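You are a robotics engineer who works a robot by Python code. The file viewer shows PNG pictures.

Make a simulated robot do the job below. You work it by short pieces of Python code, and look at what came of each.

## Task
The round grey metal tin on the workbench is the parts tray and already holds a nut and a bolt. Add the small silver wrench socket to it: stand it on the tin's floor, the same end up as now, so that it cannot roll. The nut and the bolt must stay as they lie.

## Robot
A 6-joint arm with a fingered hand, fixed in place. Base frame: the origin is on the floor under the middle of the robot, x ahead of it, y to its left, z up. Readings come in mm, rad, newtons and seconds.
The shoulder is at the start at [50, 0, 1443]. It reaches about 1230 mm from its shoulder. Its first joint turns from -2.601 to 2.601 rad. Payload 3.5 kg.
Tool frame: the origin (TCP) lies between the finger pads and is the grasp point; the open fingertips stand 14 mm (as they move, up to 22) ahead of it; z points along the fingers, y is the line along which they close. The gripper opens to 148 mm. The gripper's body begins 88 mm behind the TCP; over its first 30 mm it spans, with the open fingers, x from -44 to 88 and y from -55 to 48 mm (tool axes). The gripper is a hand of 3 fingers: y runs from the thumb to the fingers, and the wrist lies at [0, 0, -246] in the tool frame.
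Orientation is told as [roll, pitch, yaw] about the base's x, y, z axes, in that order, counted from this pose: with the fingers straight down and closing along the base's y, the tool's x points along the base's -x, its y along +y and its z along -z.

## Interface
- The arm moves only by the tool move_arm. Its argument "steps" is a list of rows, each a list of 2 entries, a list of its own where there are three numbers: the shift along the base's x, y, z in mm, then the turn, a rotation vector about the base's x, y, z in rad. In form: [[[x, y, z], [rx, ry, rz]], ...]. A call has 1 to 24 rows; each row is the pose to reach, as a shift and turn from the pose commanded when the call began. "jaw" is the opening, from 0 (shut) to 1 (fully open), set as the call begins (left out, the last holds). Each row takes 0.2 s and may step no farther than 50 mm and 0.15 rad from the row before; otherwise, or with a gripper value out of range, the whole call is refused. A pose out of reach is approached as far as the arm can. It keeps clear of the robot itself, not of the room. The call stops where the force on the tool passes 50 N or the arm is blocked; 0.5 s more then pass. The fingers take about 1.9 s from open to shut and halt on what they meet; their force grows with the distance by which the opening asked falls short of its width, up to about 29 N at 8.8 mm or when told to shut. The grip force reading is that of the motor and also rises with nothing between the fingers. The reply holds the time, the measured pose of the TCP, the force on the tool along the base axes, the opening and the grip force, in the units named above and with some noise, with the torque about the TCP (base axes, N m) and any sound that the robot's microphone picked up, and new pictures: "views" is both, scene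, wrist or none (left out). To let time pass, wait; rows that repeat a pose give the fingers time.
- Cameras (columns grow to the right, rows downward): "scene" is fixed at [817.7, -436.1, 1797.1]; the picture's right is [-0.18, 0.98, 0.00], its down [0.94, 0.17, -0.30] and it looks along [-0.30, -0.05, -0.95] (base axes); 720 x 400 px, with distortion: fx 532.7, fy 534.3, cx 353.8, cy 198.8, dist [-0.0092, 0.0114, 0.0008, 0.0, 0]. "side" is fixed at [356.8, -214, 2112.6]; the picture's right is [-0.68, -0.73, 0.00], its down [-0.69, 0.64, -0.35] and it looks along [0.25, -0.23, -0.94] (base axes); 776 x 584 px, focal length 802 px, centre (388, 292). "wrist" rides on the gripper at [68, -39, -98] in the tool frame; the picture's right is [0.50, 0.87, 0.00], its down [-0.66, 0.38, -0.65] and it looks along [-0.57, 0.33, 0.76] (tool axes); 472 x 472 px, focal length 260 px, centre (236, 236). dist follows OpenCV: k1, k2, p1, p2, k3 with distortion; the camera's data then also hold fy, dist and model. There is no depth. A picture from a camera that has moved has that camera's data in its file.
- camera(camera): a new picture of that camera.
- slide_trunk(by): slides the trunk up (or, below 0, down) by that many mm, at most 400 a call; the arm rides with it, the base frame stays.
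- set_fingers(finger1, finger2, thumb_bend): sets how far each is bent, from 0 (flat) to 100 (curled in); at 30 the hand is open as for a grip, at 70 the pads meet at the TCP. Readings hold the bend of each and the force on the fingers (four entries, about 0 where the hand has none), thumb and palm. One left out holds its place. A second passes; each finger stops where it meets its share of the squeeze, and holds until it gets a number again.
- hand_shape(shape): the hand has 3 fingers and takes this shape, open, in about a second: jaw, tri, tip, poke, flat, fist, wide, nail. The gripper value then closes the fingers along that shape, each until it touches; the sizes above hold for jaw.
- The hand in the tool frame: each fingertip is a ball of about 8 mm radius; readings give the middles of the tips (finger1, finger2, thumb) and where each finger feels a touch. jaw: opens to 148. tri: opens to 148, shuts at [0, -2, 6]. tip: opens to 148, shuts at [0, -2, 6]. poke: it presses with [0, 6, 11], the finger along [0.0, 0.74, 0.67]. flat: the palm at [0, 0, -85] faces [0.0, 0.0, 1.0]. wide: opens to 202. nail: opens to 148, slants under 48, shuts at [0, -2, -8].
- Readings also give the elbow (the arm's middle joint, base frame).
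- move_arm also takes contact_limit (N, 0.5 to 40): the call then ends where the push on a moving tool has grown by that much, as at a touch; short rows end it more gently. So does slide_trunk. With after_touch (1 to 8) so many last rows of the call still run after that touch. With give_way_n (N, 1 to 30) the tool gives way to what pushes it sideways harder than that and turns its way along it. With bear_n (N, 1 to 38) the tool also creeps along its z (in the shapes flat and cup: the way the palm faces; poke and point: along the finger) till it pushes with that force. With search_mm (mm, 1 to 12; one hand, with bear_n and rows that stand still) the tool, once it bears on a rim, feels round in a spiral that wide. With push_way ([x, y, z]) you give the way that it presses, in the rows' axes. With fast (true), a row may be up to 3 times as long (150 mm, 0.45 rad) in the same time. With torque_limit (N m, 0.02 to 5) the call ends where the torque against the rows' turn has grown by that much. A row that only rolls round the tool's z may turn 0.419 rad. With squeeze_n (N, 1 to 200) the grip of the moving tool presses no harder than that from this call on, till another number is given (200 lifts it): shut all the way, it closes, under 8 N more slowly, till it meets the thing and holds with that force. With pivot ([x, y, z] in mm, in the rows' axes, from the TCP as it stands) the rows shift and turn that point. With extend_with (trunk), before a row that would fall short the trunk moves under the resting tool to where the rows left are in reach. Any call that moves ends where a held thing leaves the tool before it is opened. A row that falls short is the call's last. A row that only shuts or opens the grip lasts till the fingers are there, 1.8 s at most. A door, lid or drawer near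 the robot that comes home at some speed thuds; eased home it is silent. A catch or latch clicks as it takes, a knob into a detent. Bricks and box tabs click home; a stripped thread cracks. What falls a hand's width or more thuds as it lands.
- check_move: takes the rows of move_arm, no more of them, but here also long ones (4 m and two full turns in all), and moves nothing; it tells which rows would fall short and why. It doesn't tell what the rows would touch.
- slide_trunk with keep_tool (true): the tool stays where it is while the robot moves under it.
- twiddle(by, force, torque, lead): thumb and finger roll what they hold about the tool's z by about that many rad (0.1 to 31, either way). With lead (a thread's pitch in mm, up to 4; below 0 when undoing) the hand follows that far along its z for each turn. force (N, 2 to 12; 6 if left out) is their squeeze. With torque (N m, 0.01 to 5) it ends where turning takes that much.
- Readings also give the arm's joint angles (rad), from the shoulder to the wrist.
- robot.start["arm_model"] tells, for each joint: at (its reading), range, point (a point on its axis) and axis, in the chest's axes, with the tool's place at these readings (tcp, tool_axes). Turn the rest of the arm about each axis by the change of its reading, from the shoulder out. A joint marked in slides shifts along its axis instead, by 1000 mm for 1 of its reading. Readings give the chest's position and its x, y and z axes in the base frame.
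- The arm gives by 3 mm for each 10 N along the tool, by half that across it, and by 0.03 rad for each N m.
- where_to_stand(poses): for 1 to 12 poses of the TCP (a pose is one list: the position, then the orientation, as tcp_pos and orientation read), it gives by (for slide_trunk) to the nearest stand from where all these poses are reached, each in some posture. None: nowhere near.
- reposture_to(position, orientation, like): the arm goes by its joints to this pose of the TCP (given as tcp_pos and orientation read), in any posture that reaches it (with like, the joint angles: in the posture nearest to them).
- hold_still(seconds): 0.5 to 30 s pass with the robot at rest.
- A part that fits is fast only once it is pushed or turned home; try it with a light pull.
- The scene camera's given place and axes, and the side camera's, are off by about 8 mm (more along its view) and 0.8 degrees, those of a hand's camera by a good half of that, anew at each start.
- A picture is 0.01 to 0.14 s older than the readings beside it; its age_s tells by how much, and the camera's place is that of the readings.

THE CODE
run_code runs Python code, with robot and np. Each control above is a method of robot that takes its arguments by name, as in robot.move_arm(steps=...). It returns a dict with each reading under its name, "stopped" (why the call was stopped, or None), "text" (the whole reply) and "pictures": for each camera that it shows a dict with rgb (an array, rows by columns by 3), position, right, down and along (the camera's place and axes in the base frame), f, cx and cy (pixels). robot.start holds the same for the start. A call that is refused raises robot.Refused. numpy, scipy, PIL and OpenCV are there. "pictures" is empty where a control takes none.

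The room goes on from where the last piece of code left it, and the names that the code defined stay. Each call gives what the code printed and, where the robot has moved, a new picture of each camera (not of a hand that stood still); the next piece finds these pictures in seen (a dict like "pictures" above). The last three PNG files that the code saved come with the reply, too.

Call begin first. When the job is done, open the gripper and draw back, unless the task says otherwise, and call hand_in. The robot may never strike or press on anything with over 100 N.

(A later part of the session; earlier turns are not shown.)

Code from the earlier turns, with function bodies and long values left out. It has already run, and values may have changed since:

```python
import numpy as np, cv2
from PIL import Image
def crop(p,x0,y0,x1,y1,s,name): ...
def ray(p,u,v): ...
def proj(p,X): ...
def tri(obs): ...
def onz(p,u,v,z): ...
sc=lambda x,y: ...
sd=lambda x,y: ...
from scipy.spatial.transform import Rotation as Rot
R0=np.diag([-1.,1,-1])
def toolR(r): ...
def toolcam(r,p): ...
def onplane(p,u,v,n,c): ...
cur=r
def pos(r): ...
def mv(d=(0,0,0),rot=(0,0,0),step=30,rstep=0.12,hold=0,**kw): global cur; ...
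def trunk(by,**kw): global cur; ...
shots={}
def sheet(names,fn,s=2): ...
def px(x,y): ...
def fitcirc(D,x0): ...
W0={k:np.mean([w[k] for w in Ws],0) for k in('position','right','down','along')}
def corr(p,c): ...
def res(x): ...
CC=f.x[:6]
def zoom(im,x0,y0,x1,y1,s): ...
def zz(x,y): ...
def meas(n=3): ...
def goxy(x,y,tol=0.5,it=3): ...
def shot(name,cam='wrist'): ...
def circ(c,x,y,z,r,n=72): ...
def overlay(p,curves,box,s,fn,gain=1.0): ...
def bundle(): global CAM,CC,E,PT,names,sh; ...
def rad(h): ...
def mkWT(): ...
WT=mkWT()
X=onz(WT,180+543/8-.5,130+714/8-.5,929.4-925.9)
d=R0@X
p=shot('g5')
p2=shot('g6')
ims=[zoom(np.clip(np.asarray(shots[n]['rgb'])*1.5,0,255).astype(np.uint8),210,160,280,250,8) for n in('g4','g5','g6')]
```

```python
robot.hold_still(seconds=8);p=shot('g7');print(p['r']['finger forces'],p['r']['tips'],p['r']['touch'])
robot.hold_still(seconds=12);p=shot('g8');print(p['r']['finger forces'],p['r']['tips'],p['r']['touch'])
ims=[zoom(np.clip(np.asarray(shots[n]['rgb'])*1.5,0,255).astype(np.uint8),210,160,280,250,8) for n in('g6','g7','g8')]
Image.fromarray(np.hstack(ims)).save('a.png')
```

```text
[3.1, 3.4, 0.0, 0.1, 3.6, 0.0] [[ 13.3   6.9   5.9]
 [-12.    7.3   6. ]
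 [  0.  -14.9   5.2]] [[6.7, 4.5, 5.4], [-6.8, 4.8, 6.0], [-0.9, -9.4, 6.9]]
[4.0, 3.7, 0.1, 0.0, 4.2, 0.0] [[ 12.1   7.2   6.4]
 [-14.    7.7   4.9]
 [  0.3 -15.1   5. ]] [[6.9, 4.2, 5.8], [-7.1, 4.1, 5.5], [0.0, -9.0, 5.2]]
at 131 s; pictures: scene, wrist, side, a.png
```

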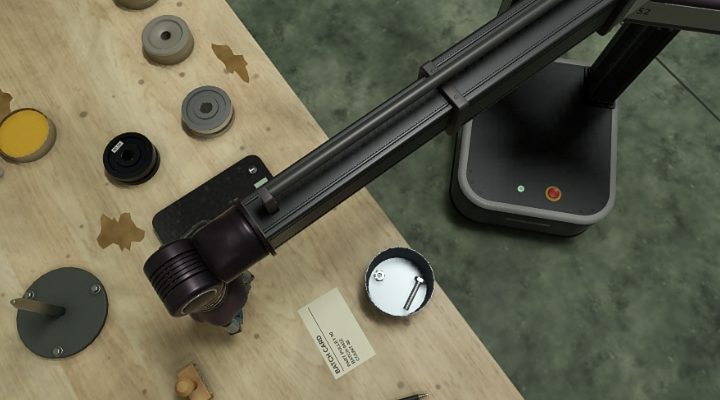

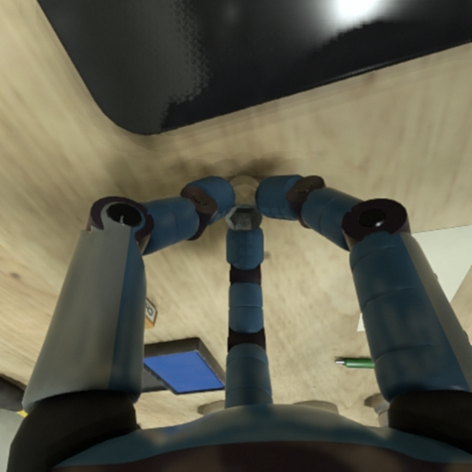

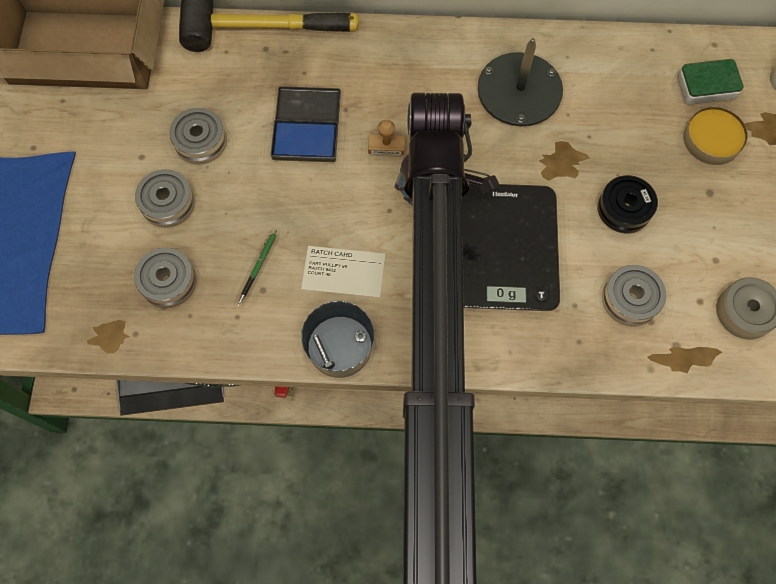

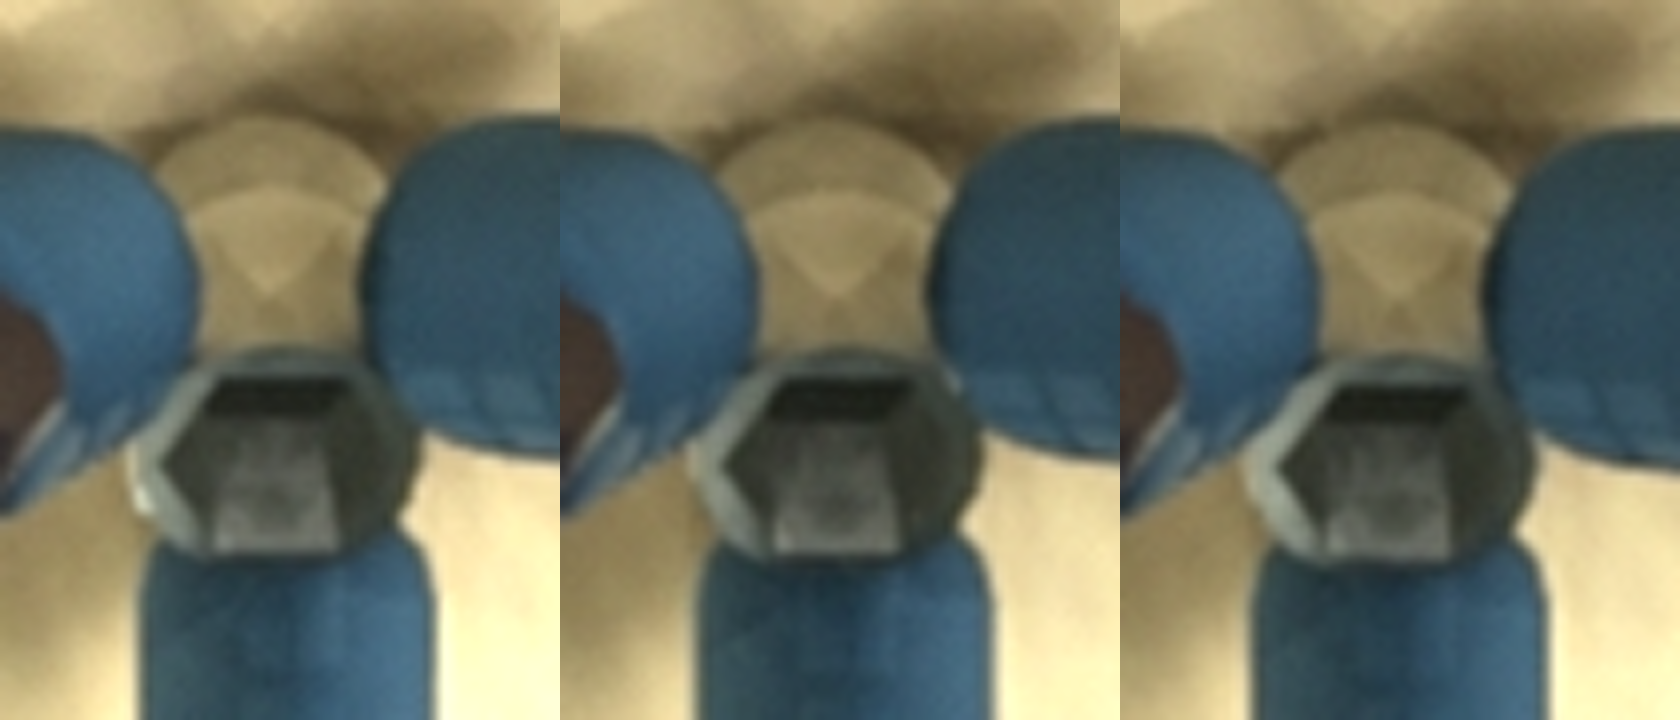

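```python
trunk(-7,contact_limit=1.5)
h=meas(2);print(h['tcp_pos'],h['mean force'],h['finger forces'],h.get('touch'))
shot('r0')
for b in (65,64):
    r=robot.set_fingers(finger1=b,finger2=b,thumb_bend=b);p=shot('r%d'%b);h=p['r']
    print(b,r['stopped'],r['bend'],h['opening'],rad(h),h['finger forces'],h.get('touch'),h['tcp_pos'])
ims=[zoom(np.clip(np.asarray(shots[n]['rgb'])*1.5,0,255).astype(np.uint8),210,160,280,250,8) for n in('r0','r65','r64')]
Image.fromarray(np.hstack(ims)).save('a.png')
```

```text
trunk None [743.0, -661.4, 928.5] [0.0, 0.002, -0.006] F [-1.2, 0.2, 0.1]
[ 743.  -661.4  928.6] [-0.03, -0.46, -0.47] [4.1, 3.8, 0.0, 0.0, 4.2, 0.1] [[7.4, 4.6, 6.5], [-7.0, 3.8, 6.1], [0.3, -8.6, 4.6]]
65 None [65.0, 65.0, 65.0] 14.7 (array([15.8, 17.2, 17. ]), array([6.7, 5.5, 6.3])) [0.0, 0.0, 0.1, 0.1, 0.0, 0.0] None [ 742.95 -661.35  928.6 ]
64 None [64.0, 64.0, 63.0] 18.0 (array([19.3, 19.9, 18.7]), array([6. , 5.5, 6.2])) [0.0, 0.0, 0.0, 0.0, 0.0, 0.0] None [ 742.95 -661.35  928.6 ]
at 138 s; pictures: scene, wrist, side, a.png
```

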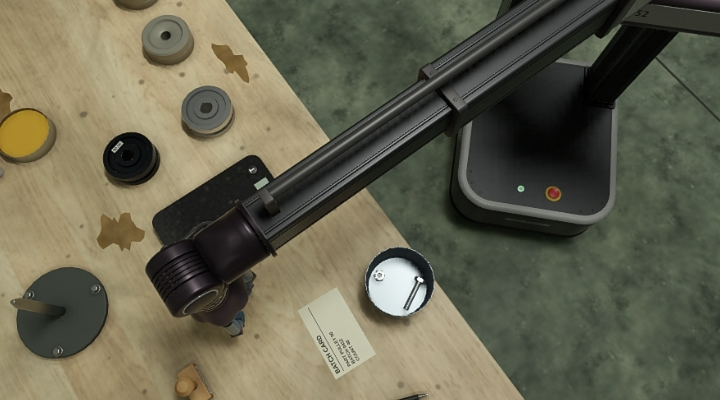

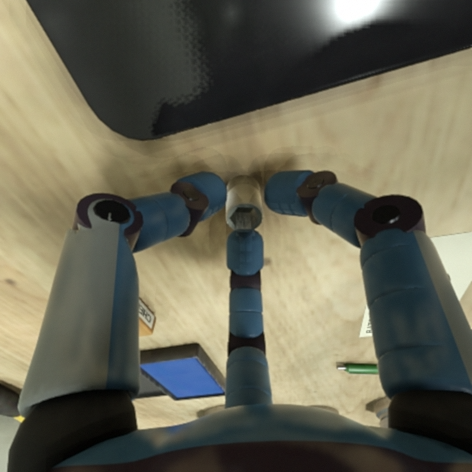

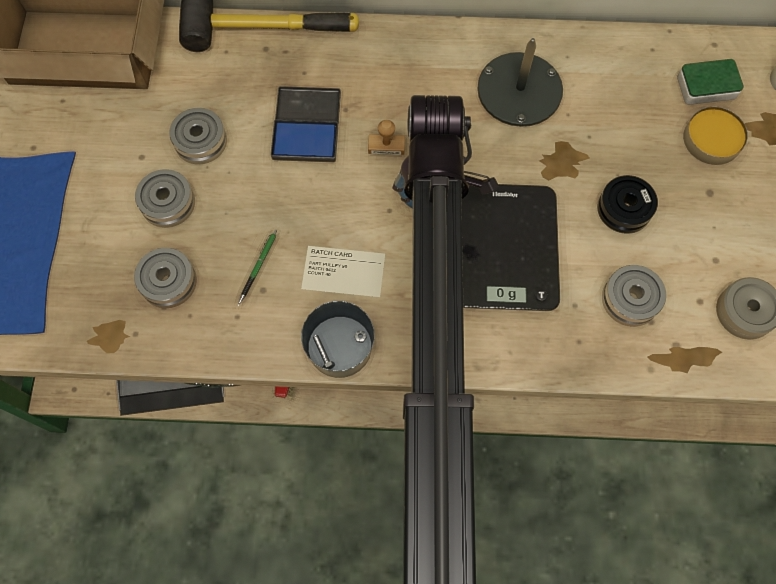

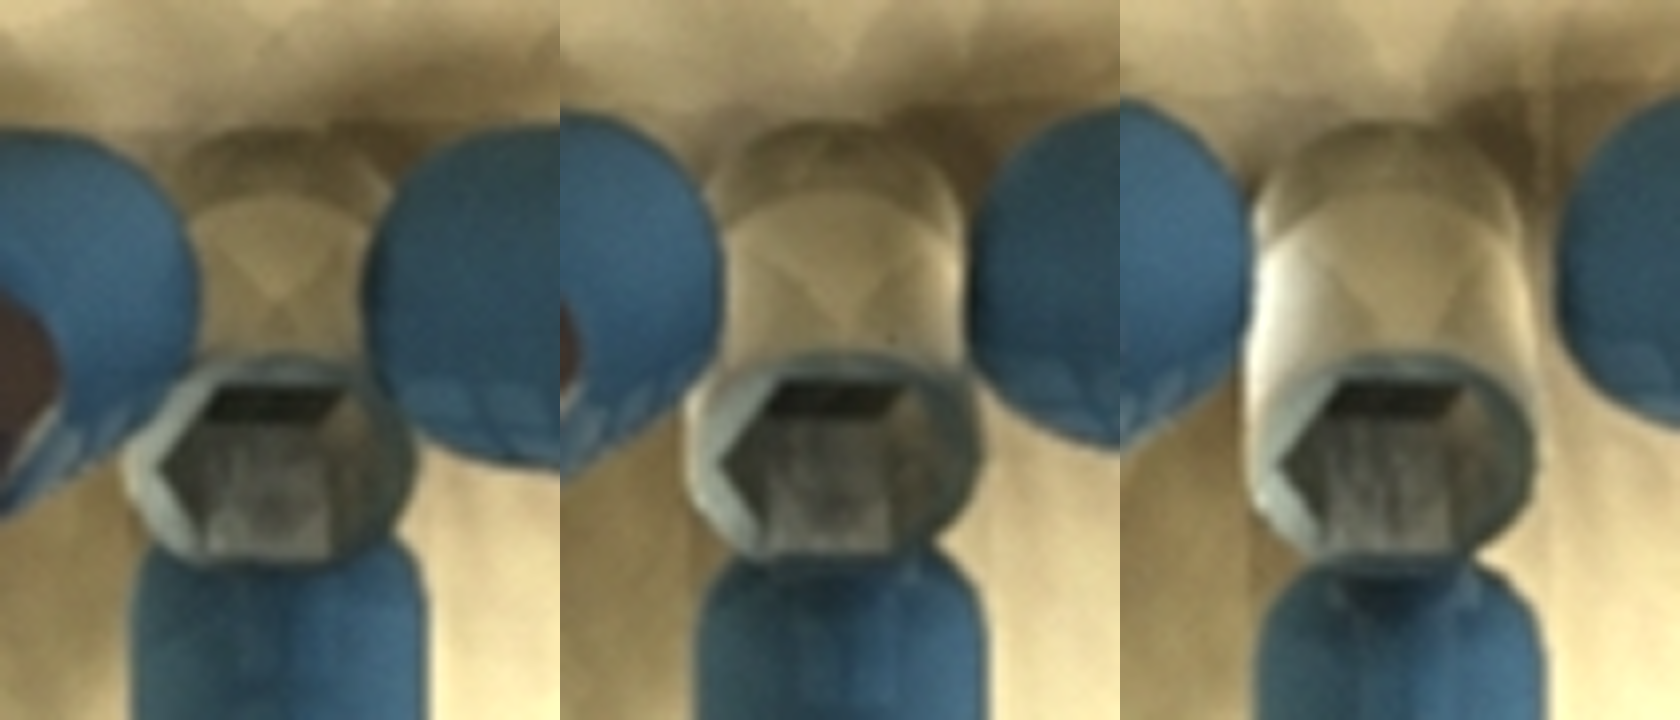

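```python
mv(jaw=0,squeeze_n=5,hold=6,views='none')
robot.hold_still(seconds=1)
p=shot('g9');h=p['r'];print(h['opening'],rad(h),h['finger forces'],h.get('touch'),h['tcp_pos'])
trunk(6)
p=shot('g10');h=p['r'];print(h['opening'],rad(h),h['finger forces'],h.get('touch'),h['tcp_pos'])
if min(h['finger forces'][0],h['finger forces'][1],h['finger forces'][4])>2:
    trunk(75,contact_limit=10)
p=shot('g11');h=p['r'];print(h['opening'],rad(h),h['finger forces'],h.get('touch'),h['tcp_pos'])
ims=[zoom(np.clip(np.asarray(shots[n]['rgb'])*1.5,0,255).astype(np.uint8),210,160,280,250,8) for n in('g9','g10','g11')]
Image.fromarray(np.hstack(ims)).save('a.png')
```

```text
mv None [743.0, -661.3, 928.6] [0.0, 0.002, -0.006] F [-1.0, -0.5, -0.9] open 14.8
14.8 (array([13.6, 14.6, 16.1]), array([6.2, 4.9, 5.1])) [3.9, 3.9, 0.1, 0.1, 4.0, 0.0] [[7.0, 3.5, 5.4], [-7.1, 3.8, 4.4], [-0.2, -9.0, 5.0]] [ 742.95 -661.4   928.6 ]
trunk None [744.9, -663.1, 934.8] [0.0, 0.002, -0.006] F [0.1, 0.3, -0.9]
15.0 (array([14.4, 15.4, 16.1]), array([4.9, 5.6, 5.1])) [4.3, 3.7, 0.0, 0.0, 3.8, 0.1] [[7.0, 3.4, 5.2], [-8.6, 5.0, 6.0], [-0.3, -8.8, 4.8]] [ 744.9 -663.1  934.6]
trunk the held thing left the tool; the commanded pose is now the measured one [743.0, -662.2, 942.7] [0.0, 0.002, -0.006] F [-0.2, -0.1, -0.1]
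0.0 (array([7.3, 6.4, 7.3]), array([5.8, 5.9, 6.4])) [0.1, 0.0, 0.1, 0.0, 0.0, 0.0] None [ 743.1 -662.   942.9]
at 146 s; pictures: scene, wrist, side, a.png
```

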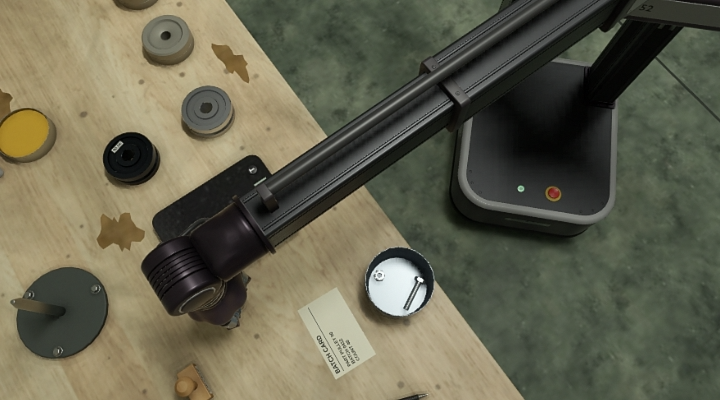

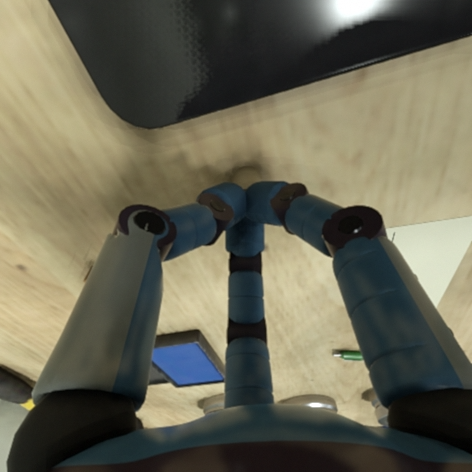

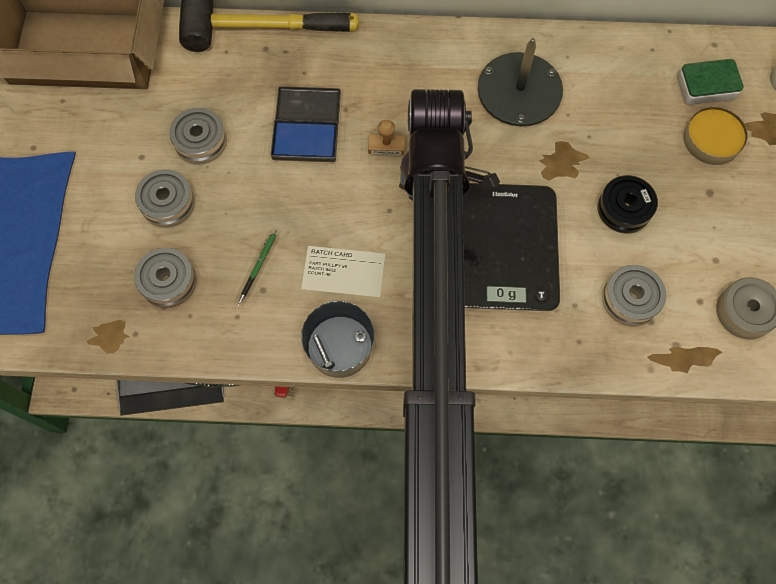

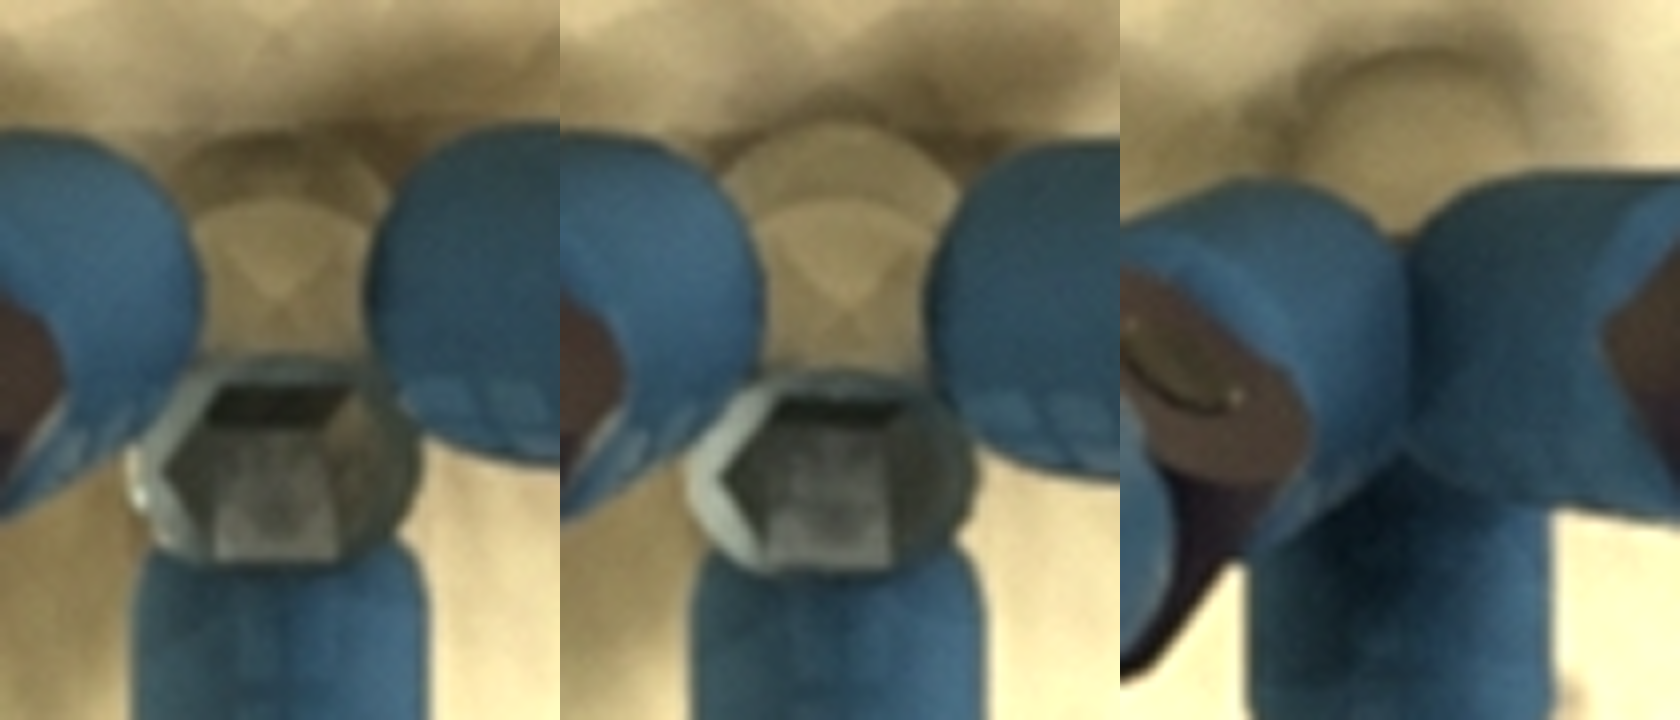

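```python
print(cur['text'])
trunk(12)
mv(jaw=0.25,hold=6,views='none')
p=shot('g12');c=corr(p,CC)
overlay(p,[circ(c,743.9,-663.9,925.9,8.6,36),circ(c,743.9,-663.9,900,9.3,36)],(180,110,310,240),8,'a.png',1.4)
```

```text
time: 145.3
tcp_pos: [743.0, -662.2, 942.7]
orientation: [0.0, 0.002, -0.006]
force: [-0.2, -0.1, -0.1]
wrist_torque: [0.0, -0.03, 0.0]
opening: 4.2
grasp_force: 0.0
shape: tip
bend: [69.0, 69.0, 69.0]
finger forces: [0.0, 0.1, 0.0, 0.0, 0.1, 0.0]
fingertips: [[8.3, 5.0, 6.1], [-7.8, 4.7, 6.3], [0.8, -9.4, 5.9]]
joint angles: [0.761, 0.0, 0.26, 0.26, 0.0, -1.573, -2.328]
elbow: [672.9, -590.9, 1189.3]
trunk travel left (down, up): [-704.0, 266.0]
chest position: [-0.1, 0.5, 1188.8]
chest axes: [[1.0, 0.0, 0.0], [0.0, 1.0, 0.0001], [0.0, -0.0001, 1.0]]
stopped: the held thing left the tool; the commanded pose is now the measured one
trunk None [744.9, -662.7, 956.0] [0.0, 0.002, -0.006] F [-0.2, -0.1, -0.4]
mv None [745.0, -662.6, 955.7] [0.0, 0.002, -0.006] F [0.6, -0.2, 0.7] open 38.1
at 150 s; pictures: scene, wrist, side, a.png
```

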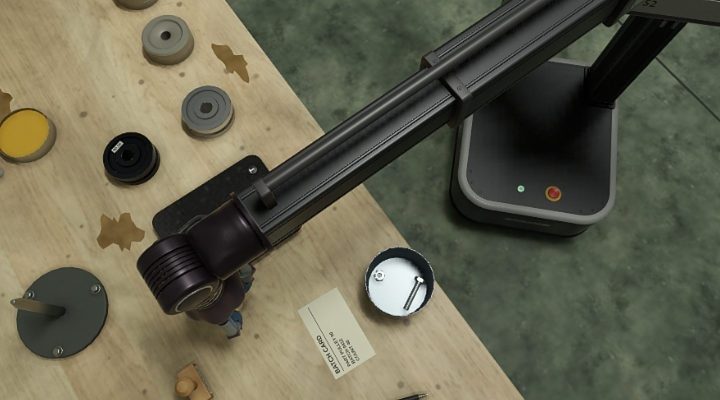

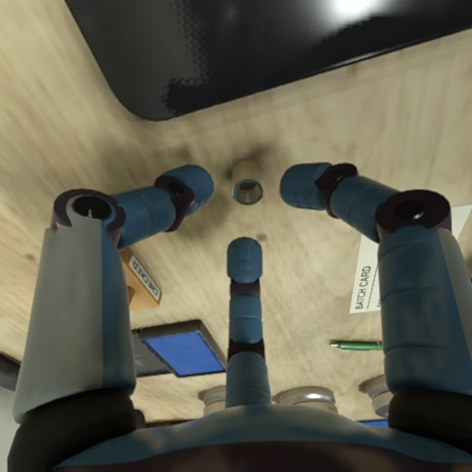

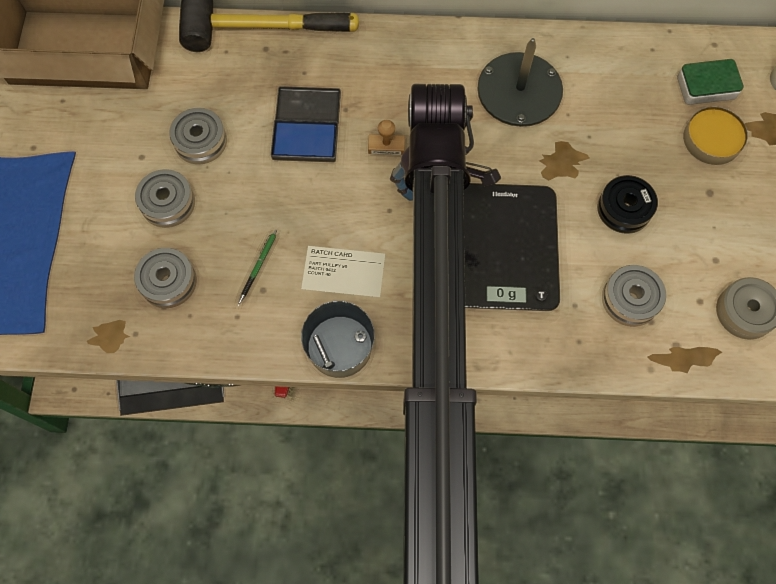

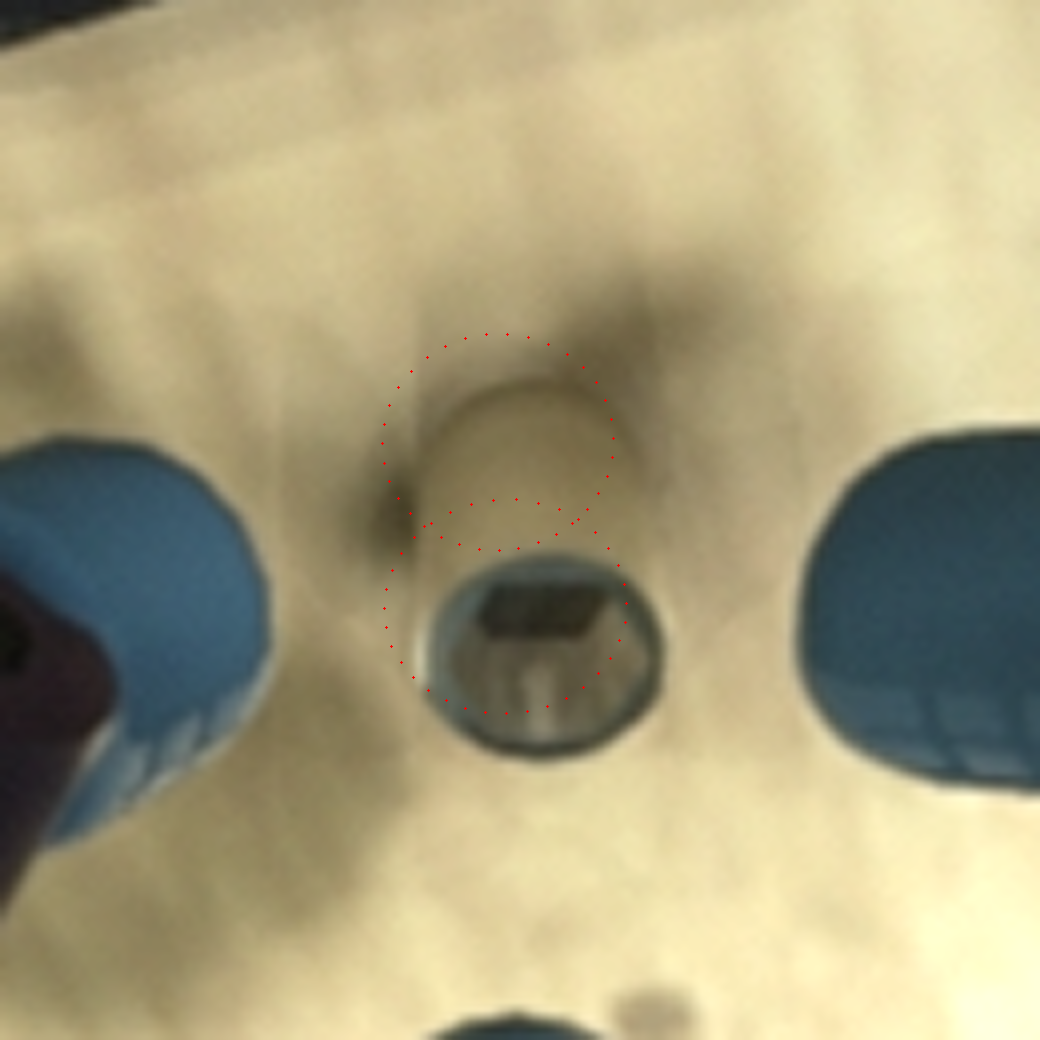

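```python
X=onz(WT,180+545/8-.5,110+657/8-.5,955.7-925.9);d=R0@X;print(d)
mv((d[0],d[1],0),hold=2,views='none')
trunk(-20,contact_limit=2);h=meas(2);print(h['tcp_pos'],h['trunk travel left (down, up)'])
trunk(926.0-h['tcp_pos'][2],contact_limit=2);h=meas(2);print(h['tcp_pos'],h['finger forces'],h['trunk travel left (down, up)'])
p=shot('g13')
overlay(p,[circ(WT,0,0,0.1,8.6,36),circ(WT,0,0,26,9.3,36)],(180,130,310,260),8,'a.png',1.4)
```

```text
[  0.8225315    3.15481815 -29.8       ]
mv None [743.8, -659.1, 955.9] [0.0, 0.002, -0.006] F [0.1, 0.1, 1.1] open 38.1
trunk None [744.7, -658.5, 935.7] [0.0, 0.002, -0.006] F [1.1, 1.0, 0.2]
[ 744.75 -658.45  935.8 ] [-696.0, 274.0]
trunk None [744.8, -659.6, 926.4] [0.0, 0.002, -0.006] F [0.2, 0.3, 0.2]
[ 744.85 -659.6   926.4 ] [0.0, 0.1, 0.0, 0.1, 0.0, 0.0] [-686.0, 284.0]
at 157 s; pictures: scene, wrist, side, a.png
```

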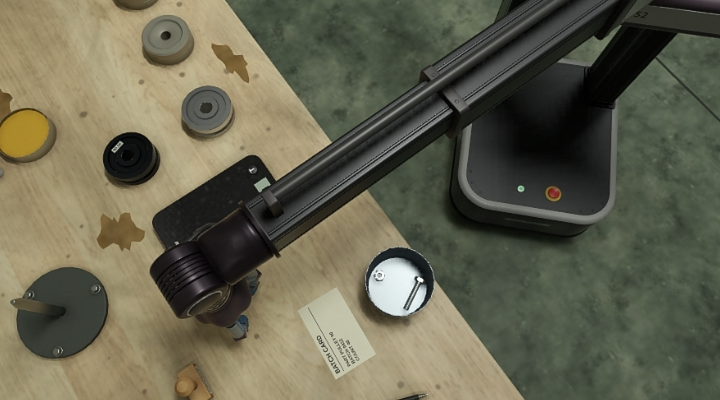

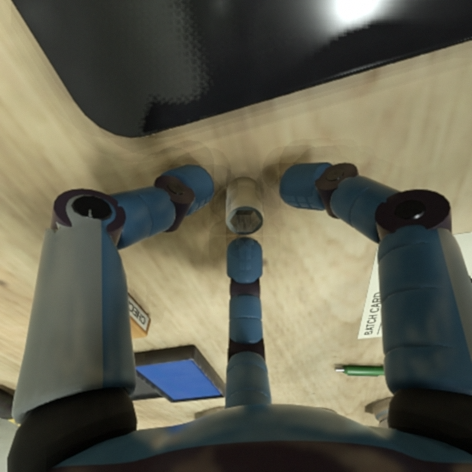

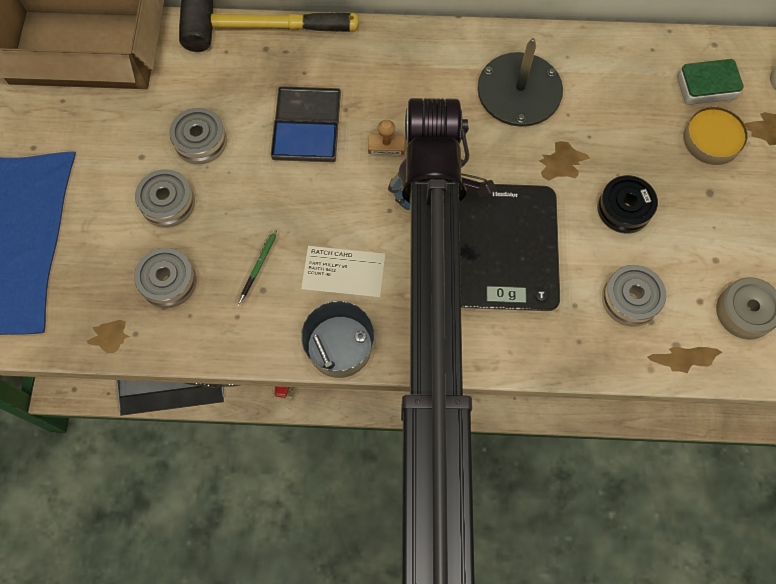

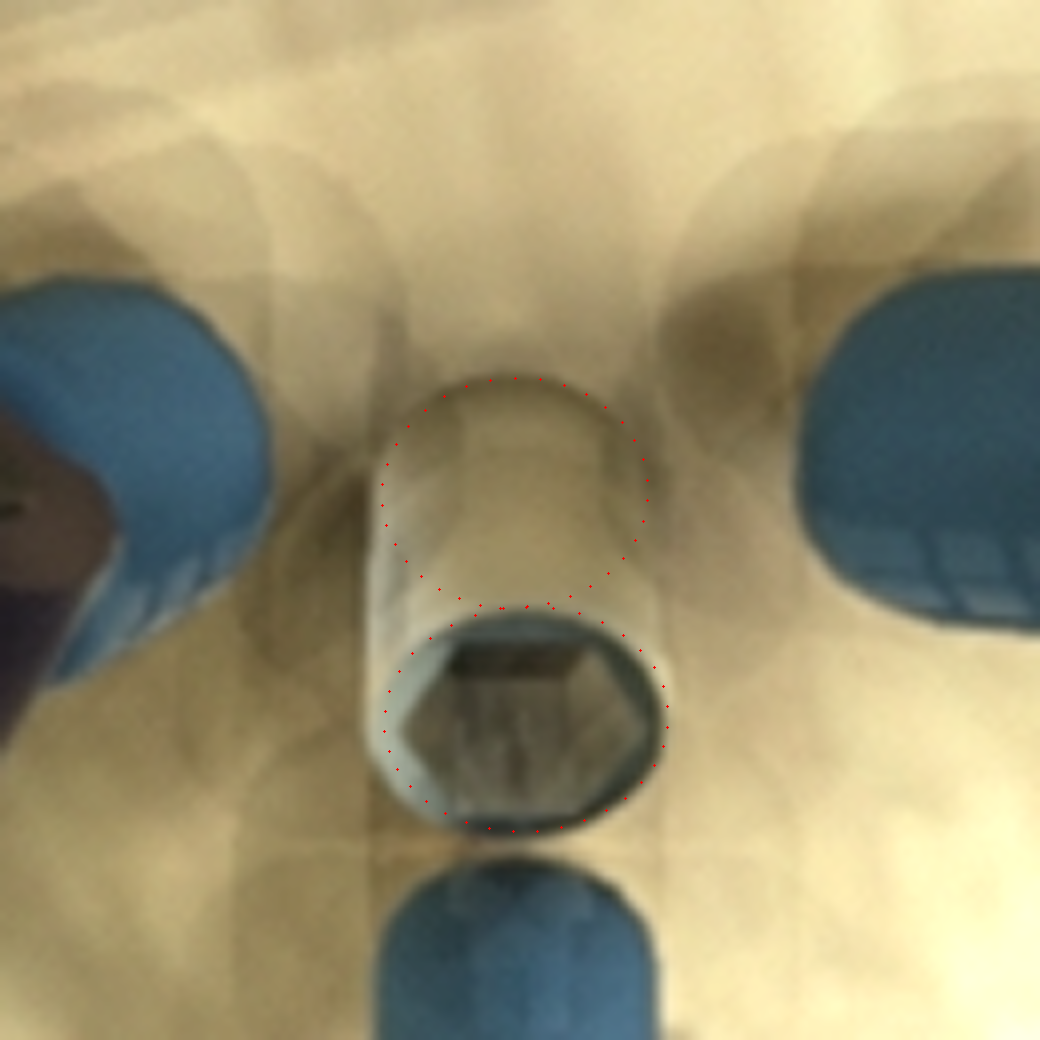

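```python
def st(name):
    p=shot(name);h=p['r'];print(name,h['opening'],rad(h),h['finger forces'],h.get('touch'),h['tcp_pos'],h['mean force']);return h
def held(h): return min(h['finger forces'][0],h['finger forces'][1],h['finger forces'][4])>1.5
def strip(ns,fn='a.png'):
    Image.fromarray(np.hstack([zoom(np.clip(np.asarray(shots[n]['rgb'])*1.5,0,255).astype(np.uint8),210,160,280,250,6) for n in ns])).save(fn)
mv(jaw=0,squeeze_n=5,hold=8,views='none')
robot.hold_still(seconds=1)
st('k0')
trunk(3);h=st('k1')
for i in range(3):
    if not held(cur): break
    trunk(4,contact_limit=10)
    if not held(cur): break
    trunk(-4)
h=st('k2')
if held(h):
    mv((10,15,0),step=8,views='none');mv((-10,-15,0),step=8,views='none')
st('k3');strip(['k0','k1','k2','k3'])
```

```text
mv None [744.9, -659.6, 926.4] [0.0, 0.002, -0.006] F [0.8, 0.0, 0.0] open 13.6
k0 13.6 (array([16.6, 12.1, 15. ]), array([6.2, 6.6, 6.2])) [2.6, 3.2, 0.0, 0.1, 2.8, 0.0] [[9.7, 5.5, 6.2], [-5.5, 3.1, 6.0], [0.0, -8.3, 5.7]] [ 744.9 -659.6  926.4] [-0.26, -0.28, -0.16]
trunk None [744.8, -659.4, 928.6] [0.0, 0.002, -0.006] F [-0.6, 0.5, 0.0]
k1 14.1 (array([16.6, 12.1, 15. ]), array([6.2, 6.6, 6.2])) [2.7, 3.3, 0.1, 0.0, 3.3, 0.0] [[8.6, 4.9, 6.8], [-5.1, 3.0, 6.1], [0.2, -8.7, 6.1]] [ 744.8  -659.4   928.45] [0.02, -0.49, -0.14]
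trunk None [745.3, -658.7, 932.2] [0.0, 0.002, -0.006] F [-0.1, 0.2, 0.5]
trunk None [745.1, -659.1, 929.6] [0.0, 0.002, -0.006] F [0.5, 0.3, -0.1]
trunk None [744.7, -658.2, 933.1] [0.0, 0.002, -0.006] F [1.0, 0.3, -0.6]
trunk None [744.6, -658.6, 927.8] [0.0, 0.002, -0.006] F [1.3, 0.4, 0.2]
trunk None [744.6, -659.0, 932.0] [0.0, 0.002, -0.006] F [1.2, 0.1, -0.5]
trunk None [744.4, -660.3, 930.1] [0.0, 0.002, -0.006] F [0.2, 0.2, -1.4]
k2 14.6 (array([16.4, 12.1, 15. ]), array([5. , 6.6, 6.2])) [2.7, 2.7, 0.1, 0.0, 3.3, 0.0] [[8.9, 5.3, 5.2], [-6.2, 3.3, 6.1], [-0.2, -8.9, 6.1]] [ 744.3 -660.3  930.2] [0.25, -0.26, -0.48]
mv None [756.2, -644.8, 929.5] [0.0, 0.002, -0.004] F [0.3, 0.8, -0.9] open 14.7
mv None [744.7, -660.1, 929.1] [0.002, 0.002, -0.006] F [-0.6, 0.1, 0.1] open 14.7
k3 14.7 (array([16.6, 12.1, 14.7]), array([4.9, 6.6, 5.4])) [2.6, 2.5, 0.1, 0.0, 3.2, 0.1] [[8.8, 5.0, 5.0], [-4.8, 3.4, 5.8], [0.4, -8.6, 6.0]] [ 744.35 -660.25  929.1 ] [-0.12, -0.2, -0.15]
at 172 s; pictures: scene, wrist, side, a.png
```

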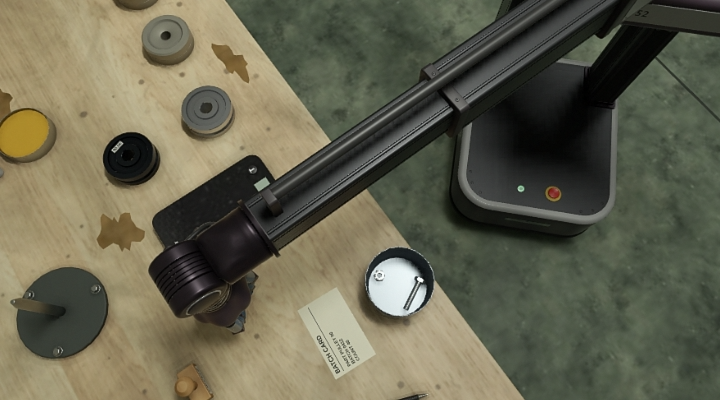

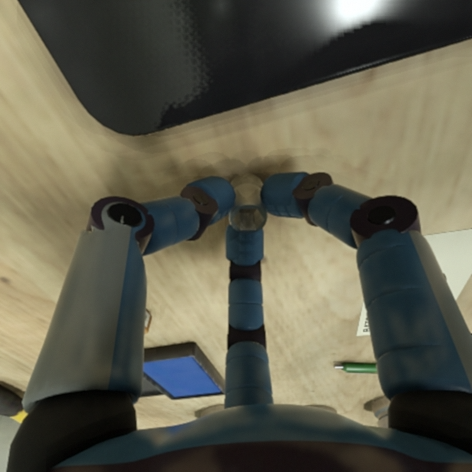

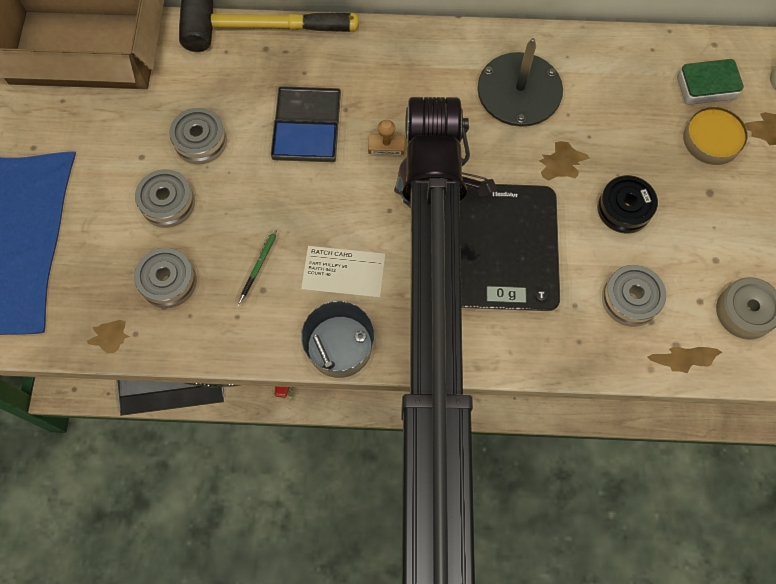

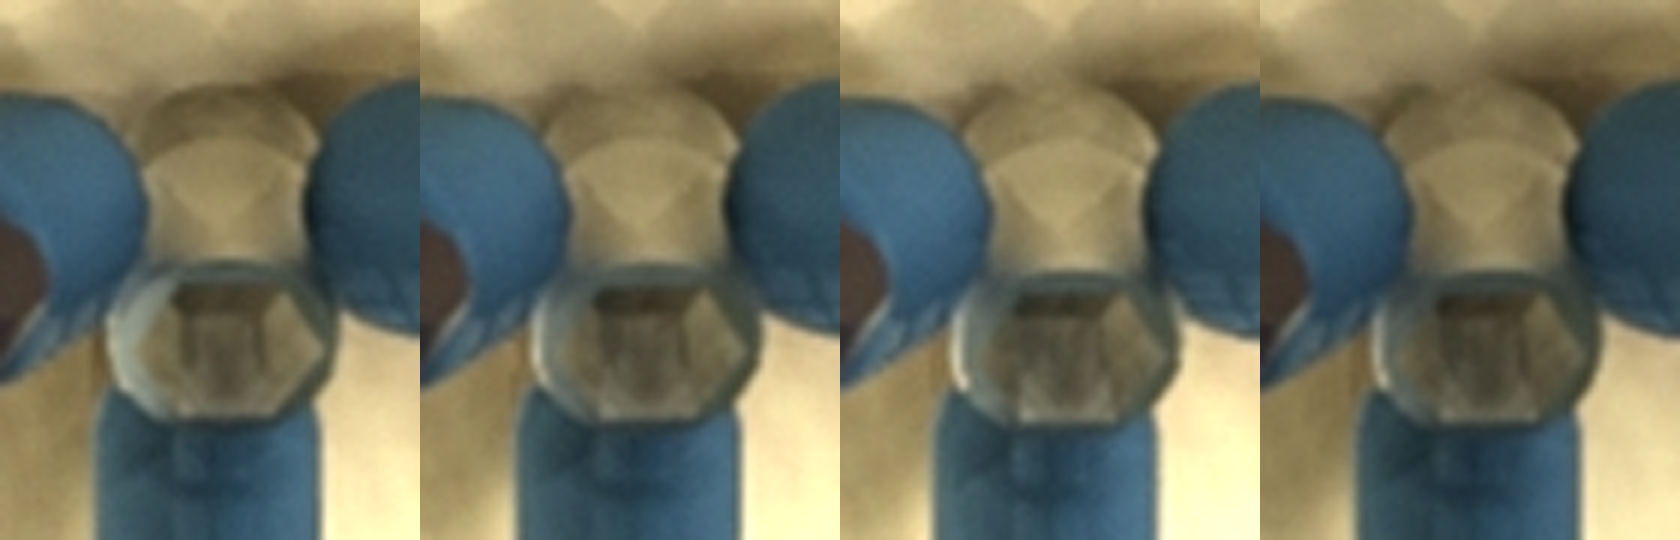

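```python
trunk(4)
mv((-20,115,0),step=7,views='none');h=st('k4')
if held(h):
    trunk(15);trunk(50,contact_limit=10);h=st('k5')
strip(['k3','k4','k5'])
for n in('h_tip','g1','g11','k3','r65','r64'):
    print(n,rad(shots[n]['r']))
Image.fromarray(np.vstack([zoom((np.clip(np.asarray(shots[n]['rgb'])/255*1.5,0,1)**0.7*255).astype(np.uint8),50,160,450,250,4) for n in('g1','r65','k5','g11')])).save('b.png')
```

```text
trunk None [744.8, -659.1, 932.6] [0.0, 0.002, -0.006] F [-0.3, -0.4, 0.2]
mv None [725.5, -543.9, 933.3] [0.0, 0.002, -0.006] F [-0.2, -0.6, 0.1] open 15.3
k4 15.3 (array([17.4, 12.1, 15. ]), array([5.2, 6.6, 5.9])) [2.5, 2.9, 0.0, 0.1, 2.7, 0.0] [[9.5, 4.4, 4.8], [-4.0, 2.9, 6.0], [0.0, -8.5, 6.1]] [ 725.3 -544.1  933.3] [0.12, 0.27, -0.14]
trunk None [724.8, -544.5, 949.1] [0.0, 0.002, -0.006] F [-0.2, -0.3, 1.4]
trunk None [725.5, -544.3, 998.7] [0.0, 0.002, -0.006] F [0.8, -0.1, 0.2]
k5 15.0 (array([17.4, 12.1, 14.5]), array([5.2, 6.6, 5. ])) [2.6, 3.1, 0.0, 0.0, 3.1, 0.0] [[8.5, 4.8, 5.5], [-4.7, 2.4, 5.9], [0.1, -8.1, 5.5]] [ 725.5 -544.3  998.6] [-0.1, -0.3, 0.03]
h_tip (array([18. , 16.6, 17.1]), array([5.9, 5.8, 6.5]))
g1 (array([26.5, 26. , 27. ]), array([5.9, 6.2, 5.6]))
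g11 (array([7.3, 6.4, 7.3]), array([5.8, 5.9, 6.4]))
k3 (array([16.6, 12.1, 14.7]), array([4.9, 6.6, 5.4]))
r65 (array([15.8, 17.2, 17. ]), array([6.7, 5.5, 6.3]))
r64 (array([19.3, 19.9, 18.7]), array([6. , 5.5, 6.2]))
at 183 s; pictures: scene, wrist, side, a.png, b.png
```

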